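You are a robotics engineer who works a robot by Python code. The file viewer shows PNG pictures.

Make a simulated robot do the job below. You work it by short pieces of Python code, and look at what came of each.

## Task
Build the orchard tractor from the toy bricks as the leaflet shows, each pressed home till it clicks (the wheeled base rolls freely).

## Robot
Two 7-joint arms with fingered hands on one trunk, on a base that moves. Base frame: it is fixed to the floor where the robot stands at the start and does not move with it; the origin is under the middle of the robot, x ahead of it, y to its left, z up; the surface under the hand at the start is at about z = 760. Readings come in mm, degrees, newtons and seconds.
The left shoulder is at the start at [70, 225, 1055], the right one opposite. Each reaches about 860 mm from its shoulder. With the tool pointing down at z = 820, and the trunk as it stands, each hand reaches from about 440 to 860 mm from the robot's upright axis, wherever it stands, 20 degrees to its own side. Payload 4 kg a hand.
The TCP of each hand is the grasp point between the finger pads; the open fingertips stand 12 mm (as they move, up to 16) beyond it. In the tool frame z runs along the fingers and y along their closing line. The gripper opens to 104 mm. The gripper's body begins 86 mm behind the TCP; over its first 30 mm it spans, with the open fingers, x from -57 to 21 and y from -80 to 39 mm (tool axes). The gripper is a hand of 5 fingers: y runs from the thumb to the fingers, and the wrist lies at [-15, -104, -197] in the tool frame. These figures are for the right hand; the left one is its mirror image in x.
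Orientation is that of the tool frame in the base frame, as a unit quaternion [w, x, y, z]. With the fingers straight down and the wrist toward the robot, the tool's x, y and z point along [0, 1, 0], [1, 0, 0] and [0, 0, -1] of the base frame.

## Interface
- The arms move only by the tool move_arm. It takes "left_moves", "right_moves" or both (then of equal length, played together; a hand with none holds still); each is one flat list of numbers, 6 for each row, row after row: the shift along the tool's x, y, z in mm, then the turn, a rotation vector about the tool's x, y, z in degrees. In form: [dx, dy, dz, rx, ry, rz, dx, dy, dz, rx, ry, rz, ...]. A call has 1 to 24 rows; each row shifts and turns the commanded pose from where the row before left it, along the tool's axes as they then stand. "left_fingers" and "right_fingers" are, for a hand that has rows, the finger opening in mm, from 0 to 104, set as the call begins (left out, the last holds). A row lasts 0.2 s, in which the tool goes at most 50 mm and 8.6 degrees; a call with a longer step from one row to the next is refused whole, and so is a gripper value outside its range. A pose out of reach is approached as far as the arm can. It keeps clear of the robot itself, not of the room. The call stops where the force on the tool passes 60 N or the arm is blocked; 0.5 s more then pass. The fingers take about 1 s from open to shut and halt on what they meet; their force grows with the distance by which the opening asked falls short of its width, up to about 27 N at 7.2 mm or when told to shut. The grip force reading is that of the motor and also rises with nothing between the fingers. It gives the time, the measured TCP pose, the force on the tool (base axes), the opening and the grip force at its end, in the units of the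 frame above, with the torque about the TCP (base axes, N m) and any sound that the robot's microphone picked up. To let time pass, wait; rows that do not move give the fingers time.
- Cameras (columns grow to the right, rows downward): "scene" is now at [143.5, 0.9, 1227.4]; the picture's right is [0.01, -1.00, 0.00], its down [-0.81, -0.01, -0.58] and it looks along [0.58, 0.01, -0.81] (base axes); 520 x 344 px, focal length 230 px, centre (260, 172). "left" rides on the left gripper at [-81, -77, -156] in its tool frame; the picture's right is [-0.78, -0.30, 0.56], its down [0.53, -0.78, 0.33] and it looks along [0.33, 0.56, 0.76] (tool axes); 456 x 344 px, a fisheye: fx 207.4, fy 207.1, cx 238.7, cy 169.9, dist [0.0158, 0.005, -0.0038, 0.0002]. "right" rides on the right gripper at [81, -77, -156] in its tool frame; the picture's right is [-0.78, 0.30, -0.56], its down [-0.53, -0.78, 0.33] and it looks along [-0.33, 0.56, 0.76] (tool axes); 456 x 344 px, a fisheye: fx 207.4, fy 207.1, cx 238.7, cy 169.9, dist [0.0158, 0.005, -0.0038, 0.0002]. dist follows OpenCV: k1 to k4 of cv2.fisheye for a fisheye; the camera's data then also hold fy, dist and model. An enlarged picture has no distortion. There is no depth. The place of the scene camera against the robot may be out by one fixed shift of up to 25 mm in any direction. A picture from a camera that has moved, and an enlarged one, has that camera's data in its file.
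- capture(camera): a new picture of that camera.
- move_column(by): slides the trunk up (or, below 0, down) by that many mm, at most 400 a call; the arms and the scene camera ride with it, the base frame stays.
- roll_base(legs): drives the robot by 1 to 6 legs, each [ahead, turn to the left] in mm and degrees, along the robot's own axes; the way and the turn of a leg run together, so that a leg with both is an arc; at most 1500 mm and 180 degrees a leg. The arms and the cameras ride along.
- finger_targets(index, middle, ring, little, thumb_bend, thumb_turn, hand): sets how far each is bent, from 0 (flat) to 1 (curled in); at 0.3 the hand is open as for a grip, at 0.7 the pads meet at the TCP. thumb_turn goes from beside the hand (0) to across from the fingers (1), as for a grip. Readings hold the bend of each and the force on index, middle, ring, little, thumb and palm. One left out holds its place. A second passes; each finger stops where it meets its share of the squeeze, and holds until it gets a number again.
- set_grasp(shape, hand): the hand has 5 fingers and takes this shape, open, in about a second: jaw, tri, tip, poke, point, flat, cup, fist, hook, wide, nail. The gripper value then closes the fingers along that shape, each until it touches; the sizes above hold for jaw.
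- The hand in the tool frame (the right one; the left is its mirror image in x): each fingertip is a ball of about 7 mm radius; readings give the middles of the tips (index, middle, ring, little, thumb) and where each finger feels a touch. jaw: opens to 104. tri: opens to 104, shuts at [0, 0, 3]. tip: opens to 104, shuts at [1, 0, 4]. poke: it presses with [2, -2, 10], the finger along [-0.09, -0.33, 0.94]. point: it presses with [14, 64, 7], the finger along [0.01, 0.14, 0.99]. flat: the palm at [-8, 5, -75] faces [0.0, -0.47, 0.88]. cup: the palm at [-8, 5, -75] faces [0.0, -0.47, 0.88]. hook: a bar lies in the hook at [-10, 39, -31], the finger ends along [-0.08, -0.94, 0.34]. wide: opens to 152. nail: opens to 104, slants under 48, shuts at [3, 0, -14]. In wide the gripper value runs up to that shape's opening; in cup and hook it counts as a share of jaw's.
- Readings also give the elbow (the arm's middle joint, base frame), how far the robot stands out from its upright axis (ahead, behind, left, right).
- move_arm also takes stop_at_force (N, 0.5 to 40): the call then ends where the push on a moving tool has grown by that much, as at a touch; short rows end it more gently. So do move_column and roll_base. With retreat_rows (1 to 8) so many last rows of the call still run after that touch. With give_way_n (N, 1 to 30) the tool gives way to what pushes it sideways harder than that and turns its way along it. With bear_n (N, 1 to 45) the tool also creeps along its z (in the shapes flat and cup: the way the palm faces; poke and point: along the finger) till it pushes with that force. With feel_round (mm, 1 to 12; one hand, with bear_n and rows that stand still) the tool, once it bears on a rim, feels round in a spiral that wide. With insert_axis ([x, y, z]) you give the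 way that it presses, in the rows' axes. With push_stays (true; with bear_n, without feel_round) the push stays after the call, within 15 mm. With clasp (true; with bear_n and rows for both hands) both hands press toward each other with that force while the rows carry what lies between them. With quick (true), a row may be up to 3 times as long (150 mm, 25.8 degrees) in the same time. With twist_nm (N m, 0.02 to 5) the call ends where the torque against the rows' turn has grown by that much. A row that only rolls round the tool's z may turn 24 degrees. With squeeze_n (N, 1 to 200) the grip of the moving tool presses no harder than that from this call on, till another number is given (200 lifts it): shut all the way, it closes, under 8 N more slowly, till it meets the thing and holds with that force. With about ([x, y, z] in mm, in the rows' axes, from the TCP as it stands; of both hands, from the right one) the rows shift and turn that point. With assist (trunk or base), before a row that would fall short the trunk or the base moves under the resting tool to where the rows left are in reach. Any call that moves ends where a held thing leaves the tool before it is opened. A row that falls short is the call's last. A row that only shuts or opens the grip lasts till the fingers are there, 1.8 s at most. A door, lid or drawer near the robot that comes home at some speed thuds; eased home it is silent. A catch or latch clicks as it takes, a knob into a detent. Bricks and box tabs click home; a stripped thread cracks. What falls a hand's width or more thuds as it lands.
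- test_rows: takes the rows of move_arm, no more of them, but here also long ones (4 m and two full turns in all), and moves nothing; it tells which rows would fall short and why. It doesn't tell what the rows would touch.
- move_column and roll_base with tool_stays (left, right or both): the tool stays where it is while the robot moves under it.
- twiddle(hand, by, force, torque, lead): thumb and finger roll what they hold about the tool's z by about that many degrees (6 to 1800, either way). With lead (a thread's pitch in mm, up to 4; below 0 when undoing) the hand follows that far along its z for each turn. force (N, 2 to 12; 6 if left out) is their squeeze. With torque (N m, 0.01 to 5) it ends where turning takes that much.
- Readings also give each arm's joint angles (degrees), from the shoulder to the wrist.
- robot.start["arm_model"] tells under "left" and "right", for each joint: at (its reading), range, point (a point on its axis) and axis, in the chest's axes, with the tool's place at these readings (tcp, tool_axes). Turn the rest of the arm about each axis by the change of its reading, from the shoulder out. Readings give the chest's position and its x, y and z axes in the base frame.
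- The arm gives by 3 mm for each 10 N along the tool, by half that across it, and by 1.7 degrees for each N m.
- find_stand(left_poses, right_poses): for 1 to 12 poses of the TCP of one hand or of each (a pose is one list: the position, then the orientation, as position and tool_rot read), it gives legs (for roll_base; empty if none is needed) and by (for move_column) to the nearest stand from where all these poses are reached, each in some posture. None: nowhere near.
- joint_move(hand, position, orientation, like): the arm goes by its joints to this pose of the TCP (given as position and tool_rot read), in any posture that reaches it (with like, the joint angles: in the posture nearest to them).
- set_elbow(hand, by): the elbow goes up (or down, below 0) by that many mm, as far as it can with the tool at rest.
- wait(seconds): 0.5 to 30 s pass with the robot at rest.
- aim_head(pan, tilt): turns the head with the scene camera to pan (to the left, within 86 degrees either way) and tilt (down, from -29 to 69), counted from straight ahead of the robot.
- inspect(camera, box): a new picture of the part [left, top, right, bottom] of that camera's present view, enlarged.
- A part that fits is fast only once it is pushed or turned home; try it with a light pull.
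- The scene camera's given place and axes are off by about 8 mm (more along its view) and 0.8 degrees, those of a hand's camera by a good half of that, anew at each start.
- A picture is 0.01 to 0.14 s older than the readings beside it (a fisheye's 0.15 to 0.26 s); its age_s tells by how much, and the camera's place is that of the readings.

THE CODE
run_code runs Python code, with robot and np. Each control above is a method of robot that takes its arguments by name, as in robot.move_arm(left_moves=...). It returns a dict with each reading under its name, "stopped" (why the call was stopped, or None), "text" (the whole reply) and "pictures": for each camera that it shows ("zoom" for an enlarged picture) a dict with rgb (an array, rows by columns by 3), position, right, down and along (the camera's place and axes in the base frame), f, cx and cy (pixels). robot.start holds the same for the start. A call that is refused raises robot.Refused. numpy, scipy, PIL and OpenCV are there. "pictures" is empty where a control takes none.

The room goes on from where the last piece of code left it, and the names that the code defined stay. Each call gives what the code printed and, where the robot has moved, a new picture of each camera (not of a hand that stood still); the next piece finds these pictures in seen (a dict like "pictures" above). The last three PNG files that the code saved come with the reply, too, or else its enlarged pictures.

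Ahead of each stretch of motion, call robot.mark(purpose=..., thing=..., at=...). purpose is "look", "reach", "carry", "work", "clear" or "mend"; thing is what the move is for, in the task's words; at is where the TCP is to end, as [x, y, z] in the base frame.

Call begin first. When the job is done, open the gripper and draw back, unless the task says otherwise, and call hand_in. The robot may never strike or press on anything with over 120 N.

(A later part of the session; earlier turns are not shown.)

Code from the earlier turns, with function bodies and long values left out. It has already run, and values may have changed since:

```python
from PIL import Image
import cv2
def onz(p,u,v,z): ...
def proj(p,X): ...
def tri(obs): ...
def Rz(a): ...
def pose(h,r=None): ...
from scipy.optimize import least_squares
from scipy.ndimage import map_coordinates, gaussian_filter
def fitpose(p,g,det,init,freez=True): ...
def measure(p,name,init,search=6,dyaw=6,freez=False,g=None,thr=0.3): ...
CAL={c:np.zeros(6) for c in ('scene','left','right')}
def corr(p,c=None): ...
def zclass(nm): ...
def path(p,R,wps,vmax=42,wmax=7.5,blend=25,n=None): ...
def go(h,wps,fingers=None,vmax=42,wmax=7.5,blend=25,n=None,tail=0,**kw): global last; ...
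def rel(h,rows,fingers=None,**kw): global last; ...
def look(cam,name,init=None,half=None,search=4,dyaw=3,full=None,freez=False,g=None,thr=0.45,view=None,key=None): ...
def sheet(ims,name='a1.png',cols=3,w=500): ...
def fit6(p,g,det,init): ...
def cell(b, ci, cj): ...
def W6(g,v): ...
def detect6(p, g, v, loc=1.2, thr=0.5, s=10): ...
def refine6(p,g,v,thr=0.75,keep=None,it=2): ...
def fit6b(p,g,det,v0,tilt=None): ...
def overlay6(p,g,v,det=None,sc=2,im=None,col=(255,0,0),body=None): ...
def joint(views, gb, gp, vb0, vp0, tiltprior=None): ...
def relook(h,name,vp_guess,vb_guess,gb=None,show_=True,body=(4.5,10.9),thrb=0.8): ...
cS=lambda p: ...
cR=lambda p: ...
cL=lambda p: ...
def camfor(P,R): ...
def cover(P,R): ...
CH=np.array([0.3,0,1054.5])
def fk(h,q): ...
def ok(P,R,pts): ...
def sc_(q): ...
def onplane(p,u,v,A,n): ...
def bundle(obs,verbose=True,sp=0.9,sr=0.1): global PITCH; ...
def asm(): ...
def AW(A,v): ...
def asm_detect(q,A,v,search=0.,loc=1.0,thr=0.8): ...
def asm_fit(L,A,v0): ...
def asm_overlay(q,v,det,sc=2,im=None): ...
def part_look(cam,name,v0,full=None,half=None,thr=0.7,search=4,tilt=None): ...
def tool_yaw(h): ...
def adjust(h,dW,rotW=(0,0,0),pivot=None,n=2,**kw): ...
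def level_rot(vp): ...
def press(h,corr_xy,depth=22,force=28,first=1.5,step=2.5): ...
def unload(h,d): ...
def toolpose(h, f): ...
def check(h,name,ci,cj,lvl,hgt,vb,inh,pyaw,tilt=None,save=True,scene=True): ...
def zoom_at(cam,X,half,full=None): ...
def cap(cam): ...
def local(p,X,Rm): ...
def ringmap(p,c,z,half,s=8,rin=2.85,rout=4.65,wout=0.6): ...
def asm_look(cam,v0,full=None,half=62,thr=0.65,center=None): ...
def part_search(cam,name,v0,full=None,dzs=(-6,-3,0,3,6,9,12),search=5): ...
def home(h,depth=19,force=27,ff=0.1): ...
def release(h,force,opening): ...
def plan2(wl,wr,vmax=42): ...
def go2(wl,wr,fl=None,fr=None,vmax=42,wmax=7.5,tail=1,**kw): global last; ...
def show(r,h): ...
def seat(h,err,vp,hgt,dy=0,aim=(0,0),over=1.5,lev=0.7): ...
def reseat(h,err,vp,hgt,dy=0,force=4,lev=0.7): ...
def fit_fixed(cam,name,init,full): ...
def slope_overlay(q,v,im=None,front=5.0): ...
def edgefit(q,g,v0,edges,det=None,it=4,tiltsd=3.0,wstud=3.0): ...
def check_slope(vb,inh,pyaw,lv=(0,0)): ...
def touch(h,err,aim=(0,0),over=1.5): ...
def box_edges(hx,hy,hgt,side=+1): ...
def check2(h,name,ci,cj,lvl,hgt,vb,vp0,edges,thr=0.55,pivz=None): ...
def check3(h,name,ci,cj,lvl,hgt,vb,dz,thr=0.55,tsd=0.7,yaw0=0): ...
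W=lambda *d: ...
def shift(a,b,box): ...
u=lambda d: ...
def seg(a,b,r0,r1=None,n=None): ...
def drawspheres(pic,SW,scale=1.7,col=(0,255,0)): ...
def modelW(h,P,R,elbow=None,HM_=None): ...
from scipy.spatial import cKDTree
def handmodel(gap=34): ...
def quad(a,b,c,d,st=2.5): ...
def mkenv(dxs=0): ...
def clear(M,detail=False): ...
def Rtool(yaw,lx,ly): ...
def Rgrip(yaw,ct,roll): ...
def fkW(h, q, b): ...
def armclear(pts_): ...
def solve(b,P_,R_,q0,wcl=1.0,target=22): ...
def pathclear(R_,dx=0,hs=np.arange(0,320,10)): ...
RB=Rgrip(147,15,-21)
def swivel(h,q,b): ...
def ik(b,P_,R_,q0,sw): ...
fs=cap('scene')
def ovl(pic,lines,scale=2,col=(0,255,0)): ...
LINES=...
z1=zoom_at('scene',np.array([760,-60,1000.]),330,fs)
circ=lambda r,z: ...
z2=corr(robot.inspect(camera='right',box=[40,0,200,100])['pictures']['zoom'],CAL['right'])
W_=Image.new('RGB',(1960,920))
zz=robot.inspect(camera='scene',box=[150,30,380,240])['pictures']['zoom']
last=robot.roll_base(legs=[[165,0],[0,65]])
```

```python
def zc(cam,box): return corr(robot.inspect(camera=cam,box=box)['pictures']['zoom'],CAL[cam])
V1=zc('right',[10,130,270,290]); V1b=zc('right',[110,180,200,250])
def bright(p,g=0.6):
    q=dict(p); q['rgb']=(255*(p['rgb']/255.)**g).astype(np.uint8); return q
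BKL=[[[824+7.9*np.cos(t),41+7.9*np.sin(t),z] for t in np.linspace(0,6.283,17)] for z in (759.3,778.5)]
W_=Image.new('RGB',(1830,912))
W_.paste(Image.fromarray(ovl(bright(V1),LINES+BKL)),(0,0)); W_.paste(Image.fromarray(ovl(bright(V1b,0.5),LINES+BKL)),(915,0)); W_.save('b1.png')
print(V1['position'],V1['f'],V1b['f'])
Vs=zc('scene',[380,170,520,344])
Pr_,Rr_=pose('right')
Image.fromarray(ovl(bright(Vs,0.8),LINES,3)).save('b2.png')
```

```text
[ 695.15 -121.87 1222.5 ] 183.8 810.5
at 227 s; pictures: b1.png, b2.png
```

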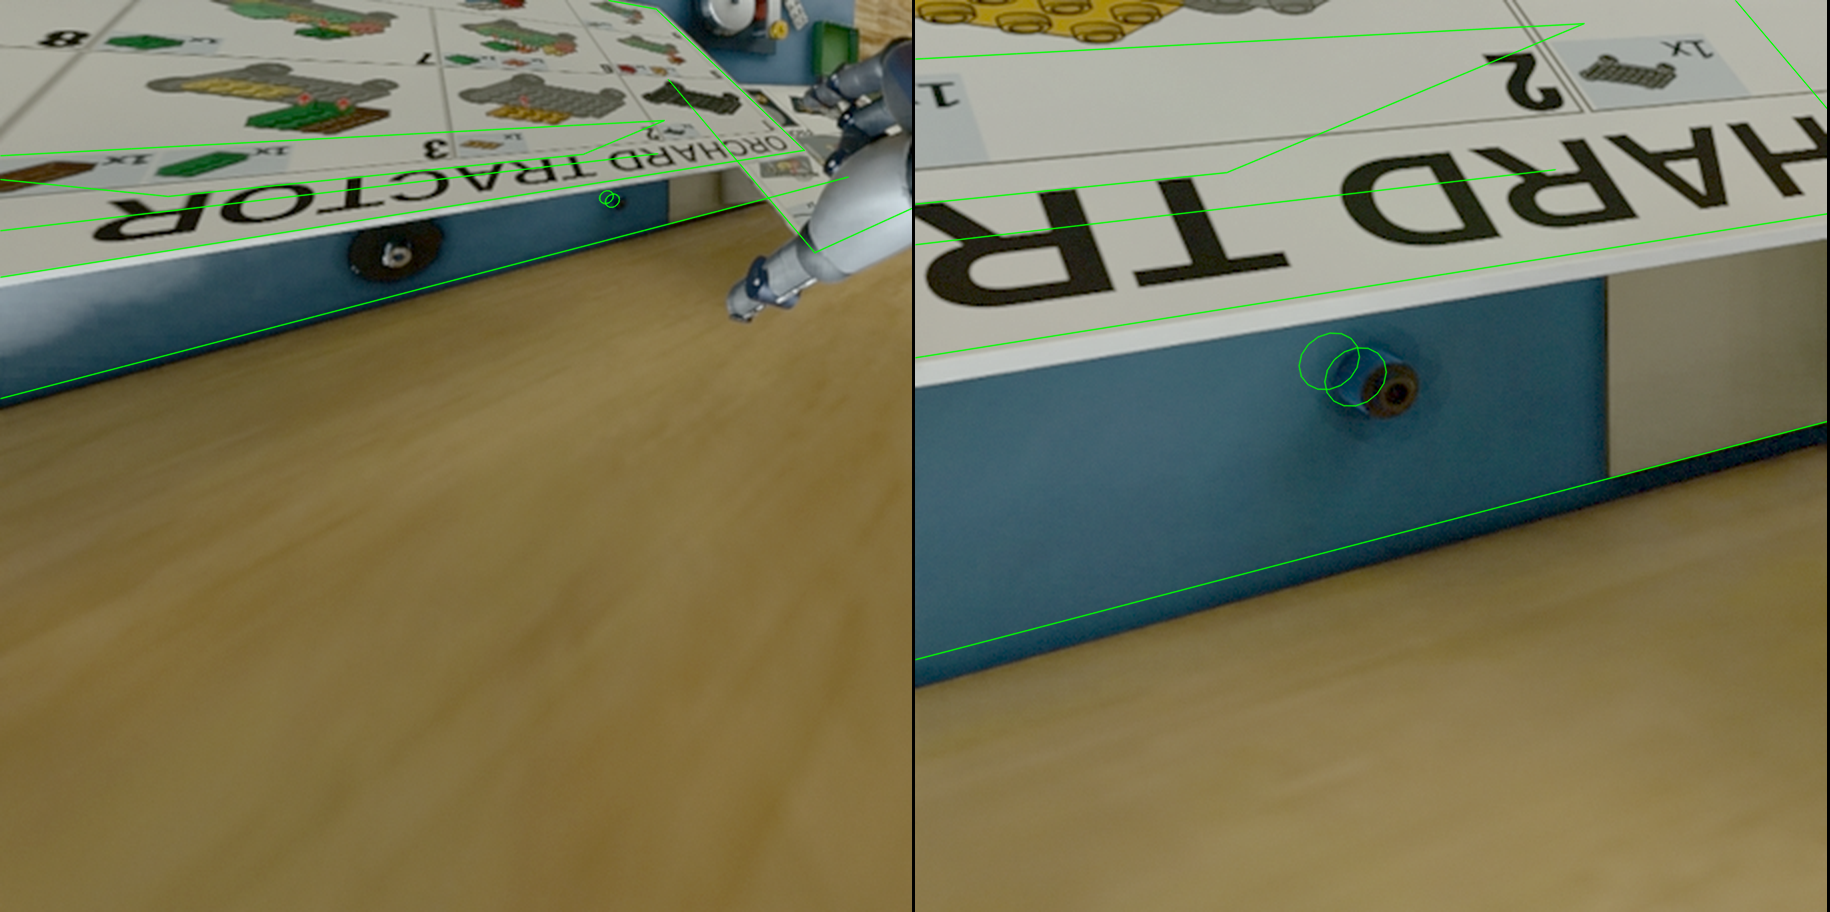

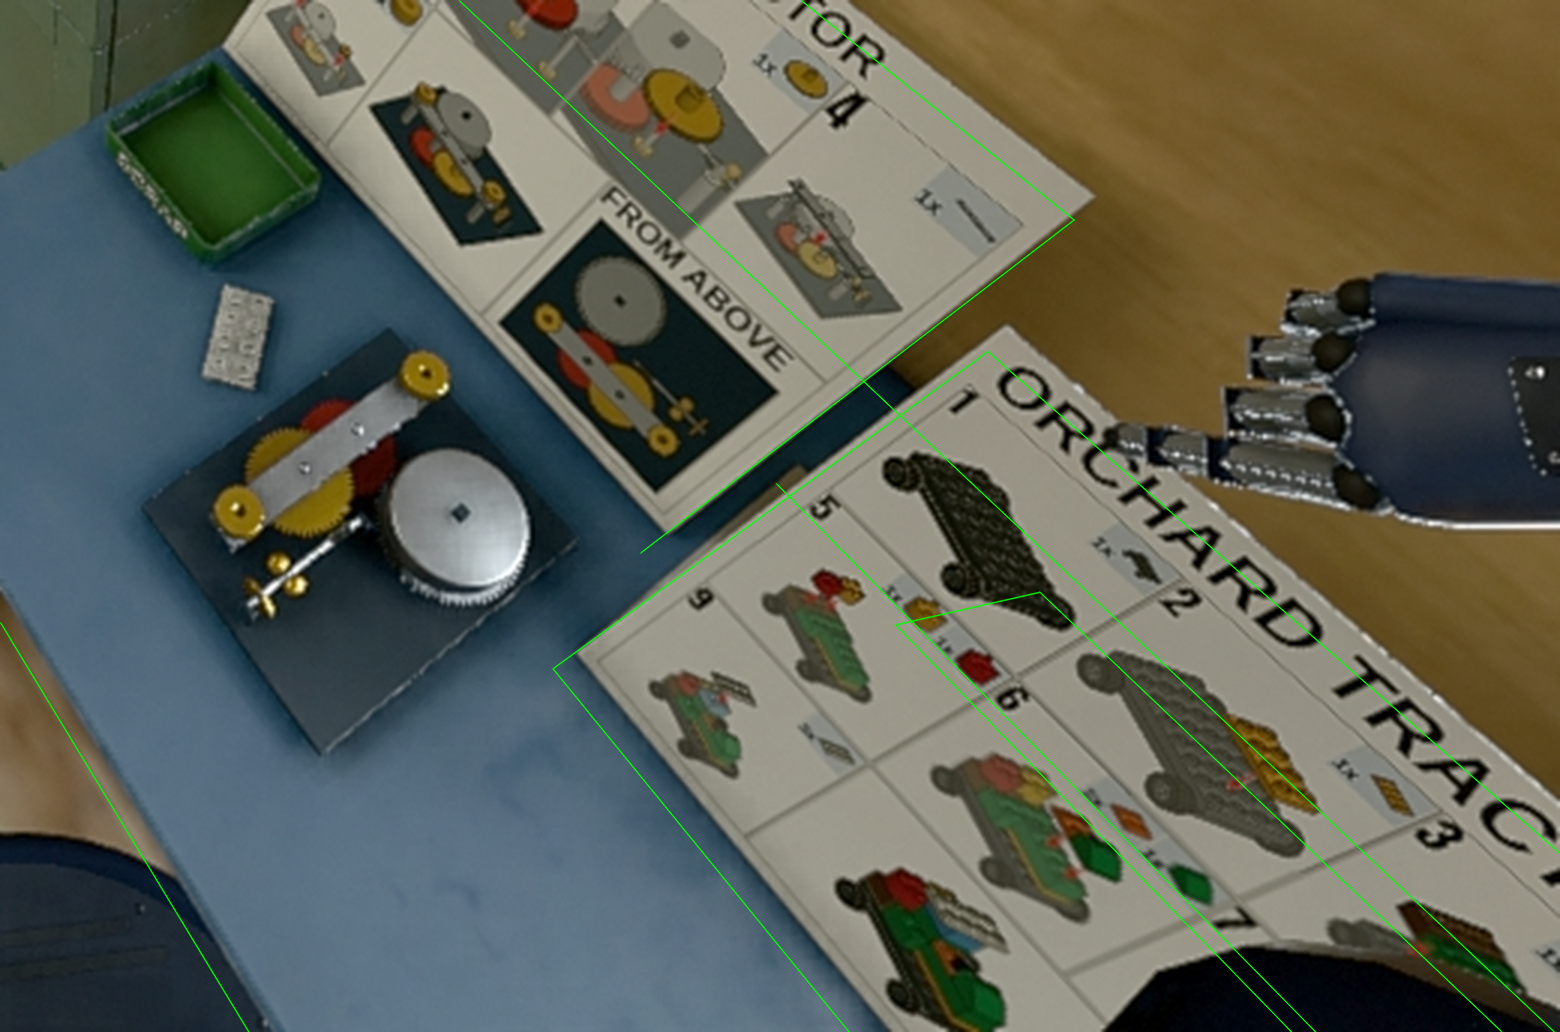

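```python
print('back',onz(V1b,0,344,759.3),onz(V1b,456,222.5,759.3),onz(V1,0,202.5,759.3),onz(V1,385,103.5,759.3))
print('edge',onz(V1b,0,193,1023.5),onz(V1b,456,120,1023.5),onz(V1,0,142,1023.5))
print('brick',onz(V1b,241.5,196.5,783), onz(V1b,237.5,195,778.5))
print('gramfoot',onz(V1b,346,238,762),onz(V1b,346,138,762))
SW=modelW('right',Pr_,Rr_,np.array(last['right_elbow']),handmodel(104))
Vs2=zc('scene',[430,190,520,290])
Image.fromarray(drawspheres(bright(Vs2,0.8),SW,3)).save('b2.png')
```

```text
back [888.16 -51.77 759.3 ] [881.11 207.96 759.3 ] [ 893.33 -292.86  759.3 ] [886.98 316.06 759.3 ]
edge [ 746.68  -91.63 1023.5 ] [ 743.55   18.62 1023.5 ] [ 749.49 -193.99 1023.5 ]
brick [829.14  50.47 783.  ] [829.3   50.09 778.5 ]
gramfoot [873.37 123.21 762.  ] [809.71 121.62 762.  ]
at 227 s; pictures: b2.png
```

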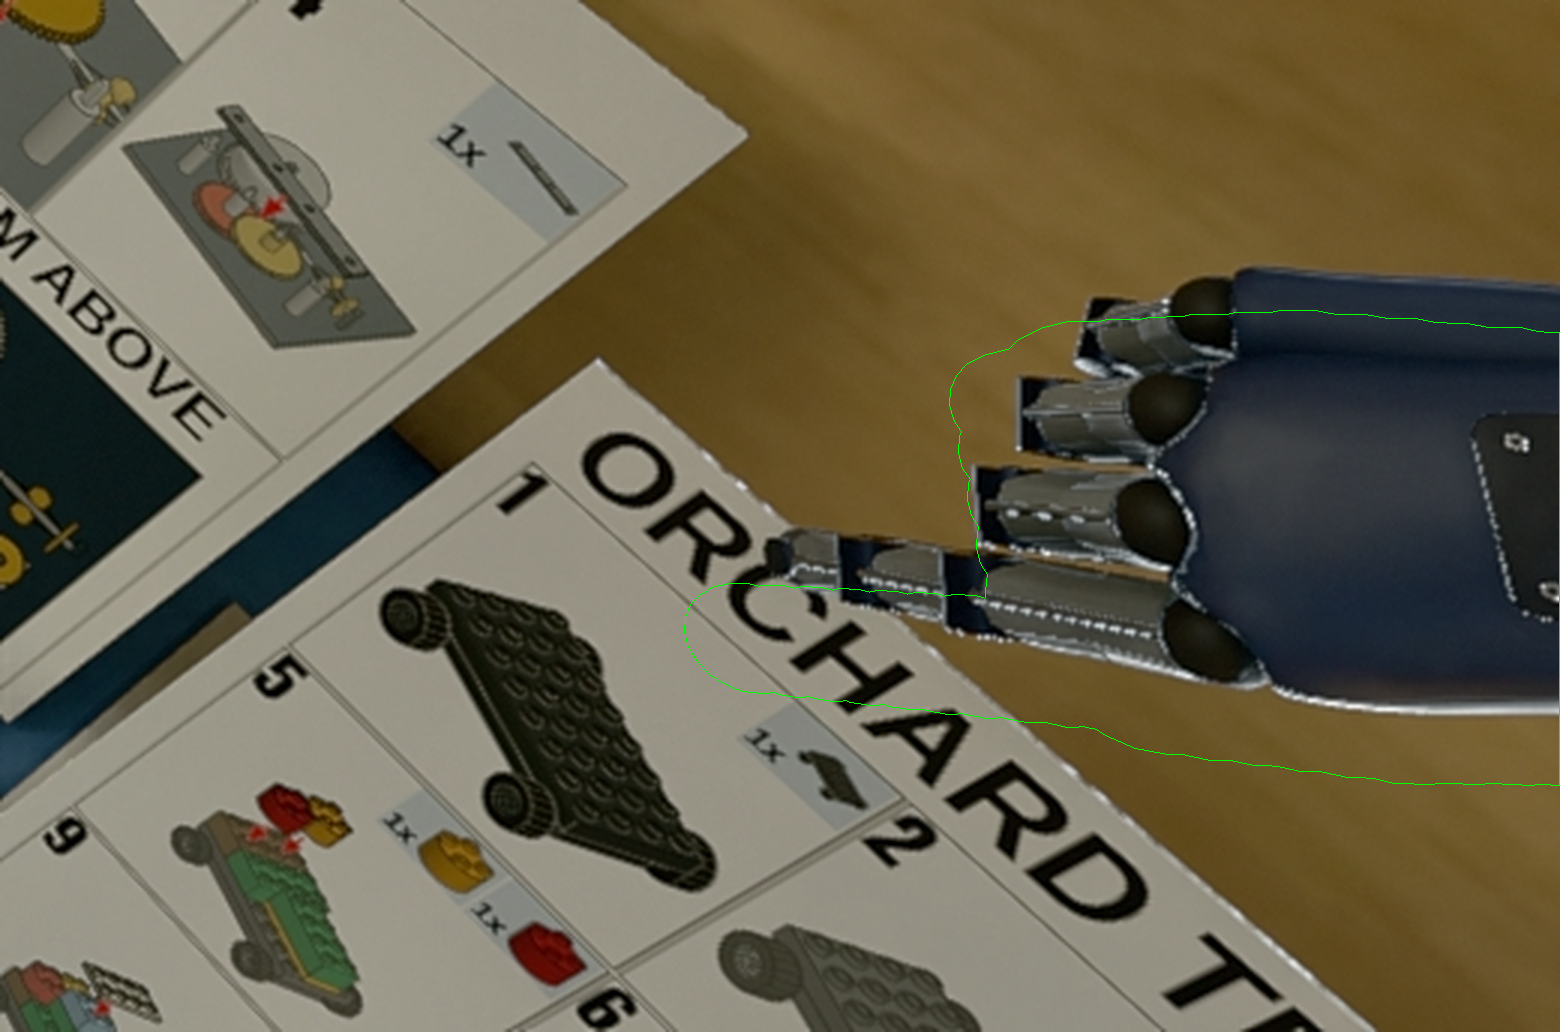

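```python
def mkenv(dx=0,dy=0):
    E_={}
    E_['sheet']=quad([603,-326,759],[589,99,759],[738.5,100,1025],[751,-317,1025])
    E_['wedge']=np.vstack([quad([778,-237,762],[769,14,762],[716,14,955],[726,-237,955]),quad([595,14,762],[769,14,762],[716,14,955],[703,14,955]),quad([603,-237,762],[778,-237,762],[726,-237,955],[712,-237,955])])
    E_['gram']=np.vstack([quad([676,118,759],[662,540,759],[814,540,1025],[828,120,1025]),quad([690,201,762],[855,201,762],[803,201,955],[790,201,955])])
    E_['gear']=quad([805,-170,805],[865,-170,805],[865,-110,805],[805,-110,805])
    return {k:cKDTree(v+[dx,dy,0]) for k,v in E_.items()}
ENV=mkenv(3,5); BBP=np.array([885,50,0.]); BK=np.array([829.2,50.3,772.5])
PB=BK-RB@np.array([0,0,3]); print(PB,pathclear(RB).min(0))
def status():
    Pr_,Rr_=pose('right'); el=np.array(last['right_elbow'])
    M=modelW('right',Pr_,Rr_); w_=M[0,:3]
    F=np.array(seg(w_,el,39,44,40))
    ch=np.array(last['chest position']); b=(ch[0],ch[1],np.degrees(np.arctan2(last['chest axes'][0][1],last['chest axes'][0][0])),ch[2]-CH[2])
    Fd=F.copy(); Fd[:,2]-=Pr_[2]-PB[2]
    print('hand',clear(M,True),'| forearm',round(clear(F),1),'forearm if lowered',round(float((ENV['sheet'].query(Fd[:,:3])[0]-Fd[:,3]).min()),1),'| swivel',round(swivel('right',last['right_joint angles'],b),1),last['right_joint angles'],'dz',round(b[3]),'wrist',np.round(w_),'elbow',el)
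go('right',[(np.array([812,44,1078.]),RB),(np.array([826,49,1045.]),RB),(np.array([827,50,1008.]),RB)],fingers=36,vmax=20,blend=15,tail=2)
status()
V2=zc('right',[10,100,270,290]); V2b=zoom_at('right',BK,45); V2b=corr(V2b,CAL['right'])
LINES2=[np.array(L_)+[3,5,0] for L_ in LINES[:2]+LINES[6:]]+[[[898,-372,759.3],[870,550,759.3]]]
BKL=[[[BK[0]+7.9*np.cos(t),BK[1]+7.9*np.sin(t),z] for t in np.linspace(0,6.283,17)] for z in (759.3,778.5)]
W_=Image.new('RGB',(1830,912))
W_.paste(Image.fromarray(ovl(bright(V2),LINES2+BKL)),(0,0)); W_.paste(Image.fromarray(ovl(bright(V2b,0.5),LINES2+BKL)),(915,0)); W_.save('b1.png')
print(V2['position'],V2b['position'])
```

```text
[827.98  49.85 775.21] [14.8 10.9 21.4 21.2]
t=229.3 right P=[ 829.6   49.9 1009.8] rpy=[-21.61  13.84 141.37] F=[-0.4, -0.3, -0.1] T=[-0.01, 0.01, -0.03] gap=37.6 ff=[0.0, 0.0, 0.0, 0.0, 0.0, 0.0] elbowz=1496.3 stopped=None
hand {'back': (12.8, 0), 'sheet': (29.3, 165), 'wedge': (93.4, 166), 'gram': (30.7, 49), 'gear': (inf, 0)} | forearm 11.8 forearm if lowered 26.9 | swivel 14.6 [-45.2, 112.0, -29.0, 87.7, 28.9, 32.4, -2.2] dz 376 wrist [ 837.  -31. 1218.] elbow [ 717.1  -83.  1496.3]
[ 786.67  -87.33 1141.6 ] [ 786.67  -87.33 1141.6 ]
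at 229 s; pictures: scene, right, b1.png
```

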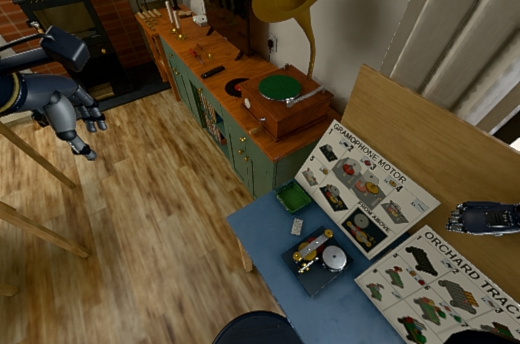

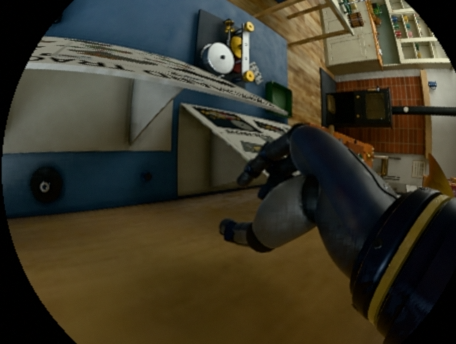

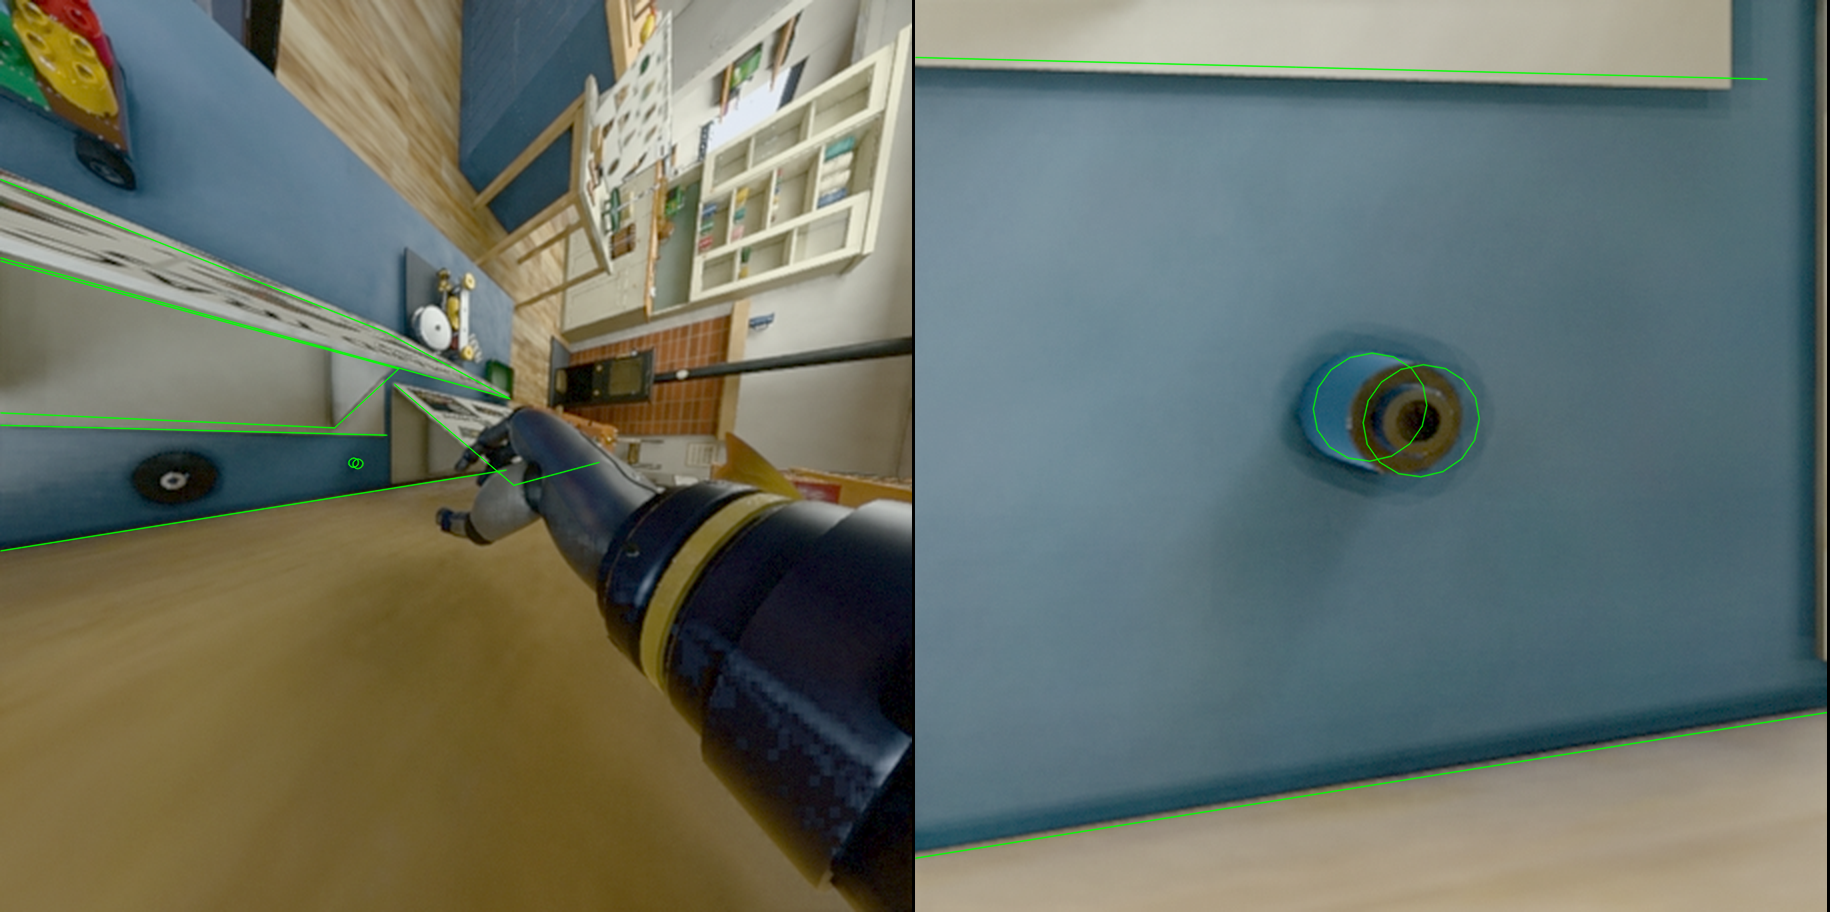

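```python
BK=np.array([828.6,48.2,772.5]); PB=BK-RB@np.array([0,0,3])
last=robot.move_column(by=-200,stop_at_force=4)
print(last['stopped'],last['t'],last['right_position'],last['right_wrist_force'],last['right_fingertips'],last.get('heard'))
status()
fr=cap('right')
V3=zc('right',[10,100,270,290]); V3b=corr(zoom_at('right',BK,32),CAL['right'])
BKL=[[[BK[0]+7.9*np.cos(t),BK[1]+7.9*np.sin(t),z] for t in np.linspace(0,6.283,17)] for z in (759.3,778.5)]
W_=Image.new('RGB',(1830,912))
W_.paste(Image.fromarray(ovl(bright(V3),LINES2+BKL)),(0,0)); W_.paste(Image.fromarray(ovl(bright(V3b,0.5),LINES2+BKL)),(915,0)); W_.save('b1.png')
print(V3['position'],V3b['position'])
```

```text
None 242.3 [828.6, 50.2, 810.4] [-0.6, -0.1, -0.5] [[0.4, 24.7, 3.6], [-8.5, -4.3, -47.3], [-25.3, -7.1, -55.4], [-36.3, -8.2, -62.6], [0.4, -25.6, 3.5]] None
hand {'back': (14.0, 0), 'sheet': (43.7, 9), 'wedge': (29.8, 152), 'gram': (46.4, 43), 'gear': (117.6, 179)} | forearm 13.0 forearm if lowered 25.5 | swivel 14.6 [-44.8, 112.1, -29.4, 87.9, 28.9, 32.3, -2.2] dz 176 wrist [ 836.  -31. 1019.] elbow [ 712.5  -85.  1300.6]
[786.26 -86.53 942.01] [786.26 -86.53 942.01]
at 242 s; pictures: scene, right, left, b1.png
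```

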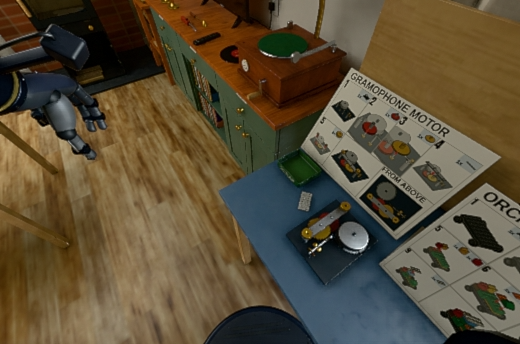

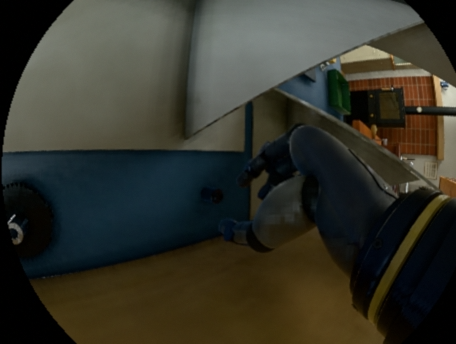

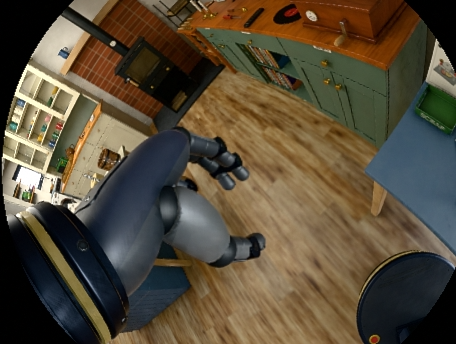

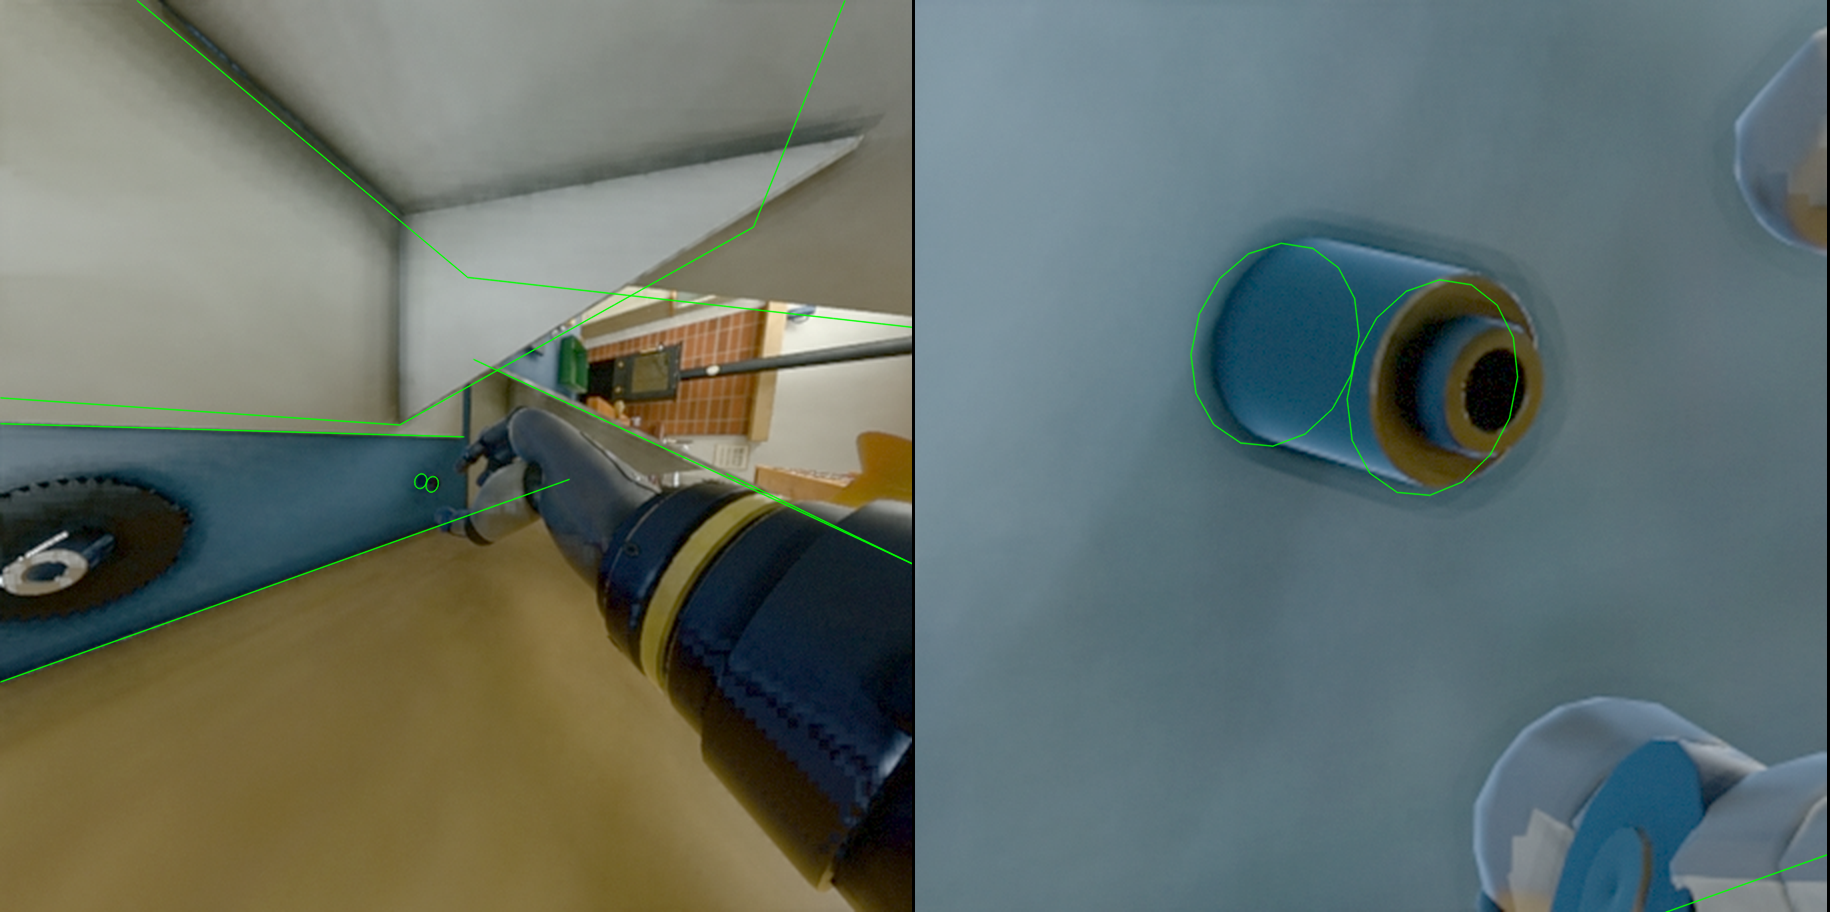

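```python
def projN(p,X):
    d=np.atleast_2d(X)-p['position']; z=d@p['along']
    return np.stack([p['cx']+p['f']*(d@p['right'])/z,p['cy']+p['f']*(d@p['down'])/z],1)
def axis_of(v): 
    a=np.array([np.tan(np.radians(v[3])),np.tan(np.radians(v[4])),1.]); return a/np.linalg.norm(a)
def cylpts(v,pic,RBk=7.85,RS=4.7,RHo=2.9):
    # v: top-face centre xyz, lean toward +x, lean toward +y (deg); returns list of (name, points, outward points)
    c=np.array(v[:3]); a=axis_of(v); d=pic['position']-c; e1=d-a*(d@a); e1/=np.linalg.norm(e1); e2=np.cross(a,e1)
    out=[]
    def arc(nm,r,h,t0,t1,n):
        t=np.radians(np.linspace(t0,t1,n))[:,None]; nn=np.cos(t)*e1+np.sin(t)*e2
        out.append((nm,c+a*h+r*nn,c+a*h+(r+0.3)*nn))
    arc('top',RBk,0,-125,125,26); arc('stud',RS,4.5,0,350,30); arc('hole',RHo,4.5,0,345,20); arc('bot',RBk,-19.2,-75,75,16)
    for s_ in (1,-1):
        hs=np.linspace(-18,-1.5,10)[:,None]; L_=np.linalg.norm(d-a*(d@a)); ca=RBk/L_; nn=ca*e1+s_*np.sqrt(1-ca*ca)*e2
        out.append(('side%d'%s_,c+a*hs+RBk*nn,c+a*hs+(RBk+0.3)*nn))
    return out
def cylfit(pic,v0,free=(0,1,2),srch=(14,8,5,3),skip=(),mask=None,g=0.5,verbose=True):
    I=gaussian_filter(255*(pic['rgb']/255.)**g,(1.2,1.2,0)); v=np.array(v0,float); free=list(free)
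    for sr in srch:
        T=[]
        for k_,(nm,X,Xo) in enumerate(cylpts(v,pic)):
            if nm in skip: continue
            u=projN(pic,X); uo=projN(pic,Xo)
            tg=np.gradient(u,axis=0); n_=np.stack([tg[:,1],-tg[:,0]],1); n_/=np.linalg.norm(n_,axis=1)[:,None]
            s_=np.arange(-sr,sr+.01,0.5)
            for j in range(len(u)):
                if mask is not None and not mask(nm,u[j]): continue
                pp=u[j]+s_[:,None]*n_[j]
                pr=np.stack([map_coordinates(I[:,:,ch],[pp[:,1]-0.5,pp[:,0]-0.5],order=1) for ch in range(3)],1)
                gr=np.linalg.norm(np.gradient(pr,axis=0),axis=1)*np.exp(-0.5*(s_/(1.2*sr))**2)
                m=gr.argmax()
                if gr[m]>1.0 and 0<m<len(s_)-1: T.append((k_,j,pp[m],n_[j],min(1,gr[m]/4)))
        def f(x):
            w=v.copy(); w[free]=x; U=[projN(pic,X) for _,X,_ in cylpts(w,pic)]
            return [wt*((U[k_][j]-p_)@n_) for k_,j,p_,n_,wt in T]
        s=least_squares(f,v[free],loss='cauchy',f_scale=0.8); v[free]=s.x
    if verbose: print('cyl',np.round(v,2),len(T),'med',round(float(np.median(np.abs(s.fun))),2))
    return v,T
def cylovl(pic,v,T=(),g=0.5):
    im_=ovl(bright(pic,g),[X for _,X,_ in cylpts(v,pic)])
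    for t in T: cv2.circle(im_,tuple(np.round(t[2]*2).astype(int)),2,(255,0,0),-1)
    return im_
c0=onz(V3b,(1453-915)/2,381/2,778.5); print(c0)
v3,T3=cylfit(V3b,list(c0)+[0,0],free=(0,1))
v3z,T3z=cylfit(V3b,v3,free=(0,1,2),srch=(5,3))
c2=onz(V2b,(1407-915)/2,419/2,778.5)
v2_,T2=cylfit(V2b,list(c2)+[0,0],free=(0,1),srch=(6,4,3))
o=[(p_,*projN(p_,v_[:3])[0]) for p_,v_ in ((V3b,v3),(V2b,v2_))]
print('tri',tri(o))
Pt,Rt=toolpose('right',fr); print(Pt,Rt.T@(v3[:3]-Pt))
tips=np.array(last['right_fingertips'])[[0,4]]
im3=cylovl(V3b,v3z,T3z)
V3c=corr(zoom_at('right',Pt,45),CAL['right'])
SWt=np.hstack([(tips+[1.4,-1.3,-2.7])@Rt.T+Pt,[[7],[7]]])
W_=Image.new('RGB',(1830,912)); W_.paste(Image.fromarray(im3),(0,0)); W_.paste(Image.fromarray(drawspheres(bright(V3c,0.5),SWt,2)),(915,0)); W_.save('b1.png')
```

```text
[828.32  49.94 778.5 ]
cyl [828.26  50.13 778.5    0.     0.  ] 111 med 0.59
cyl [828.33  50.35 778.24   0.     0.  ] 111 med 0.61
cyl [828.92  48.28 778.5    0.     0.  ] 110 med 0.55
tri (array([827.98,  47.22, 781.78]), [0.6, 0.6])
[828.48  48.87 808.76] [ 9.96  8.16 27.41]
at 242 s; pictures: b1.png
```

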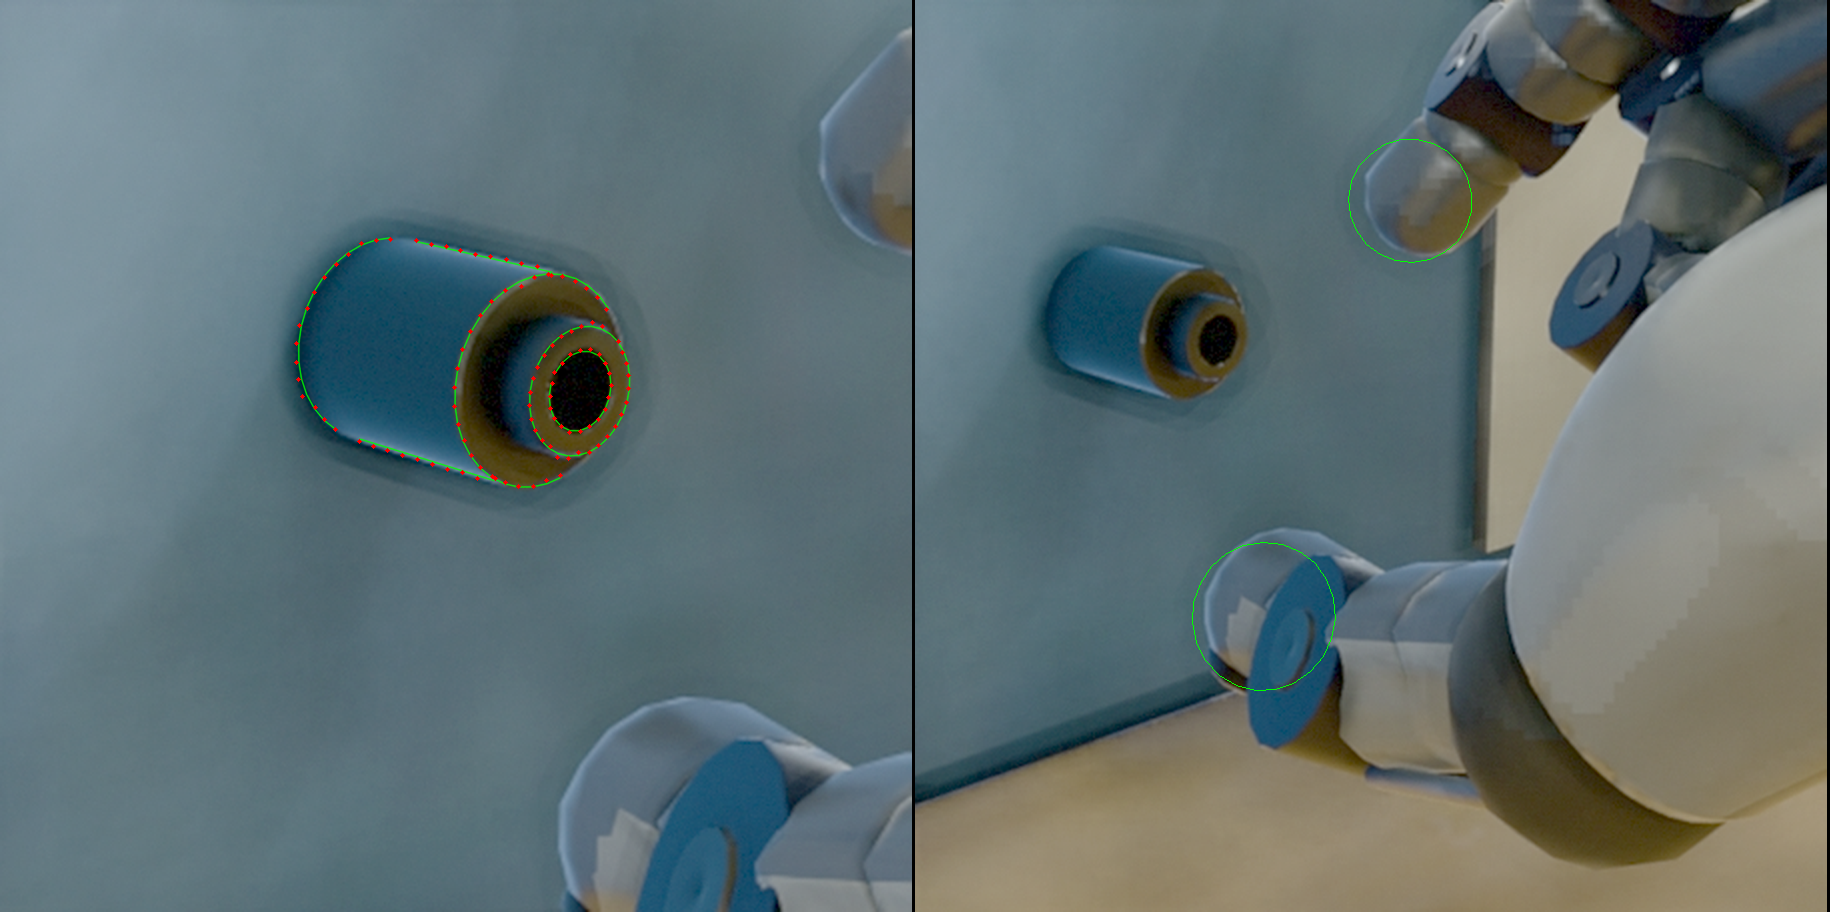

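```python
MID=np.array([0.4,-0.4,3.5])
dW=np.array([v3[0],v3[1],771.0])-(Pt+Rt@MID); print(dW)
p,R=pose('right')
u=lambda d:list(R.T@np.array(d,float))+[0,0,0]
rows=[u([dW[0]*.6,dW[1]*.6,-8]),u([dW[0]*.4,dW[1]*.4,-8]),u([0,0,-8]),u([0,0,dW[2]+24+4]),u([0,0,-2]),u([0,0,-2]),[0]*6,[0]*6]
rel('right',rows,fingers=29,stop_at_force=2.5)
status()
fr=cap('right'); Pt,Rt=toolpose('right',fr)
V4=corr(zoom_at('right',np.array([828.3,50,772]),32),CAL['right'])
tips=np.array(last['right_fingertips'])[[0,4]]; print(tips, tips@Rt.T+Pt)
v4,T4=cylfit(V4,v3,free=(0,1),srch=(20,10,5,3)); v4z,T4z=cylfit(V4,v4,free=(0,1,2),srch=(5,3))
print('mid',Pt+Rt@MID)
SWt=np.hstack([(tips+[1.4,-1.3,-2.7])@Rt.T+Pt,[[7],[7]]])
W_=Image.new('RGB',(1830,912)); W_.paste(Image.fromarray(cylovl(V4,v4,T4)),(0,0)); W_.paste(Image.fromarray(drawspheres(bright(V4,0.5),SWt,2)),(915,0)); W_.save('b1.png')
```

```text
[ -1.73   1.29 -34.55]
t=244.6 right P=[826.9  51.4 777.2] rpy=[-21.63  13.83 141.26] F=[0.2, 0.5, 0.4] T=[0.02, 0.0, 0.02] gap=28.9 ff=[0.8, 0.1, 0.1, 0.0, 0.0, 0.1] elbowz=1268.2 stopped=stopped in row 7 (right hand): the force on the tool changed by as much as was asked; the commanded pose now lies on the row's line, as far along as the tool got
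    right_touch: [[3.0, 23.3, 11.7], -, -, -, -]
hand {'back': (15.6, 0), 'sheet': (58.4, 9), 'wedge': (21.5, 9), 'gram': (58.4, 43), 'gear': (92.9, 9)} | forearm 14.6 forearm if lowered 25.9 | swivel 17.4 [-55.5, 107.8, -17.8, 84.1, 25.5, 30.7, -1.1] dz 176 wrist [834. -30. 986.] elbow [ 719.6  -92.3 1268.2]
[[  0.   20.4   3.9]
 [  0.3 -21.5   3.6]] [[812.1   62.45 768.76]
 [843.56  36.71 778.94]]
cyl [826.91  51.72 778.5    0.     0.  ] 109 med 0.64
cyl [826.55  50.58 779.61   0.     0.  ] 109 med 0.65
mid [827.49  49.44 773.95]
at 245 s; pictures: scene, right, b1.png
```

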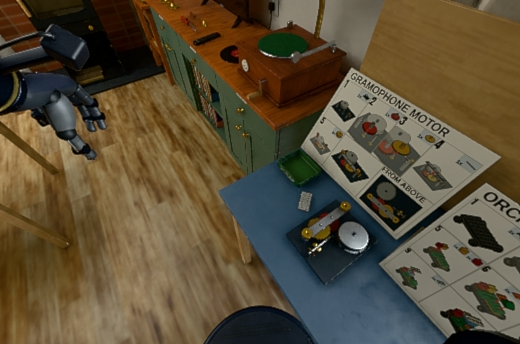

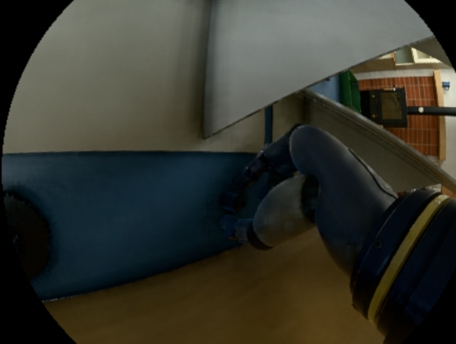

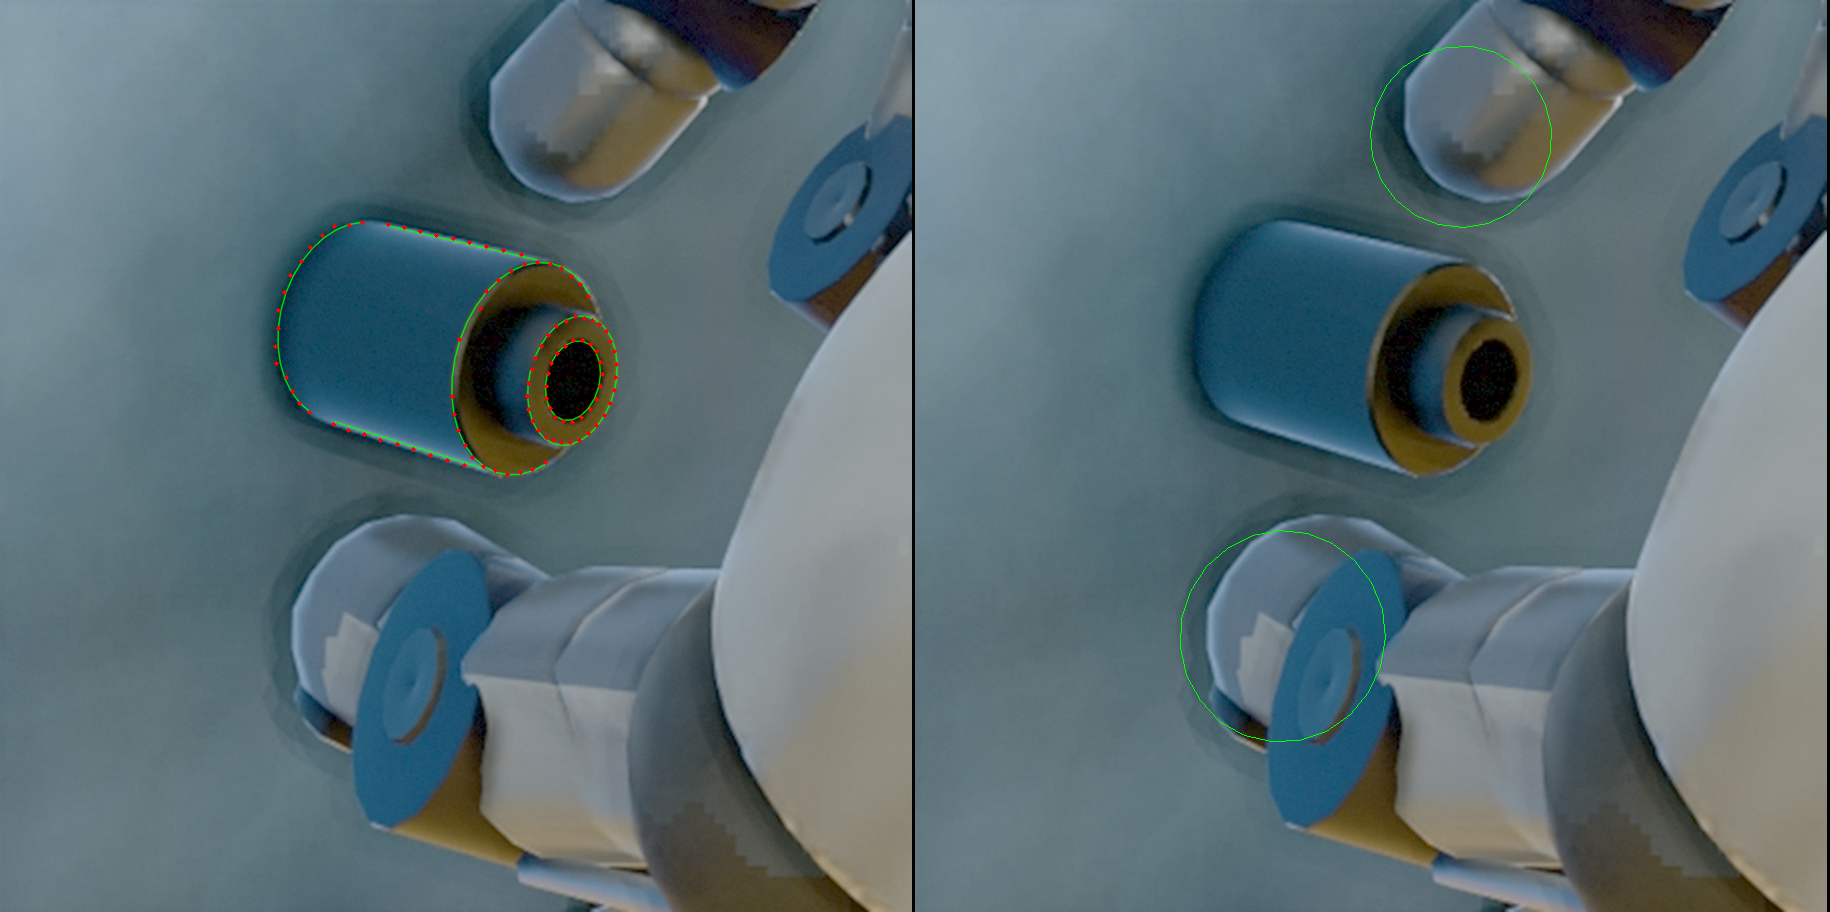

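```python
zt=759.8
vv,_=cylfit(V4,[826.9,51.7,zt+19.2,0,0],free=(0,1),srch=(10,5,3))
ci=np.array([574,117])/2; ct_=np.array([400,622])/2
Xi=onz(V4,*ci,zt+7); Xt=onz(V4,*ct_,zt+17.2)
print(Xi,Xt,np.linalg.norm(Xi-Xt), 'model',tips@Rt.T+Pt)
for nm,(a_,b_) in {'visual':(Xi,Xt),'model':tuple(tips@Rt.T+Pt)}.items():
    d_=(a_-b_)[:2]; d_/=np.linalg.norm(d_); n_=np.array([-d_[1],d_[0]]); m_=(a_+b_)[:2]/2
    print(nm,'dir',d_,'brick minus mid along',(vv[:2]-m_)@d_,'across',(vv[:2]-m_)@n_,'n',n_)
Image.fromarray(drawspheres(bright(V4,0.5),np.array([list(Xi)+[6.7],list(Xt)+[7.2]]),2)).save('b1.png')
```

```text
cyl [826.75  51.18 779.     0.     0.  ] 110 med 0.63
[810.72  67.72 766.8 ] [844.29  41.4  777.  ] 43.86238397748855 model [[812.1   62.45 768.76]
 [843.56  36.71 778.94]]
visual dir [-0.79  0.62] brick minus mid along -1.4930882198697153 across 3.124005252431862 n [-0.62 -0.79]
model dir [-0.77  0.63] brick minus mid along 1.8513077817709236 across -0.5573131925167805 n [-0.63 -0.77]
at 245 s; pictures: b1.png
```

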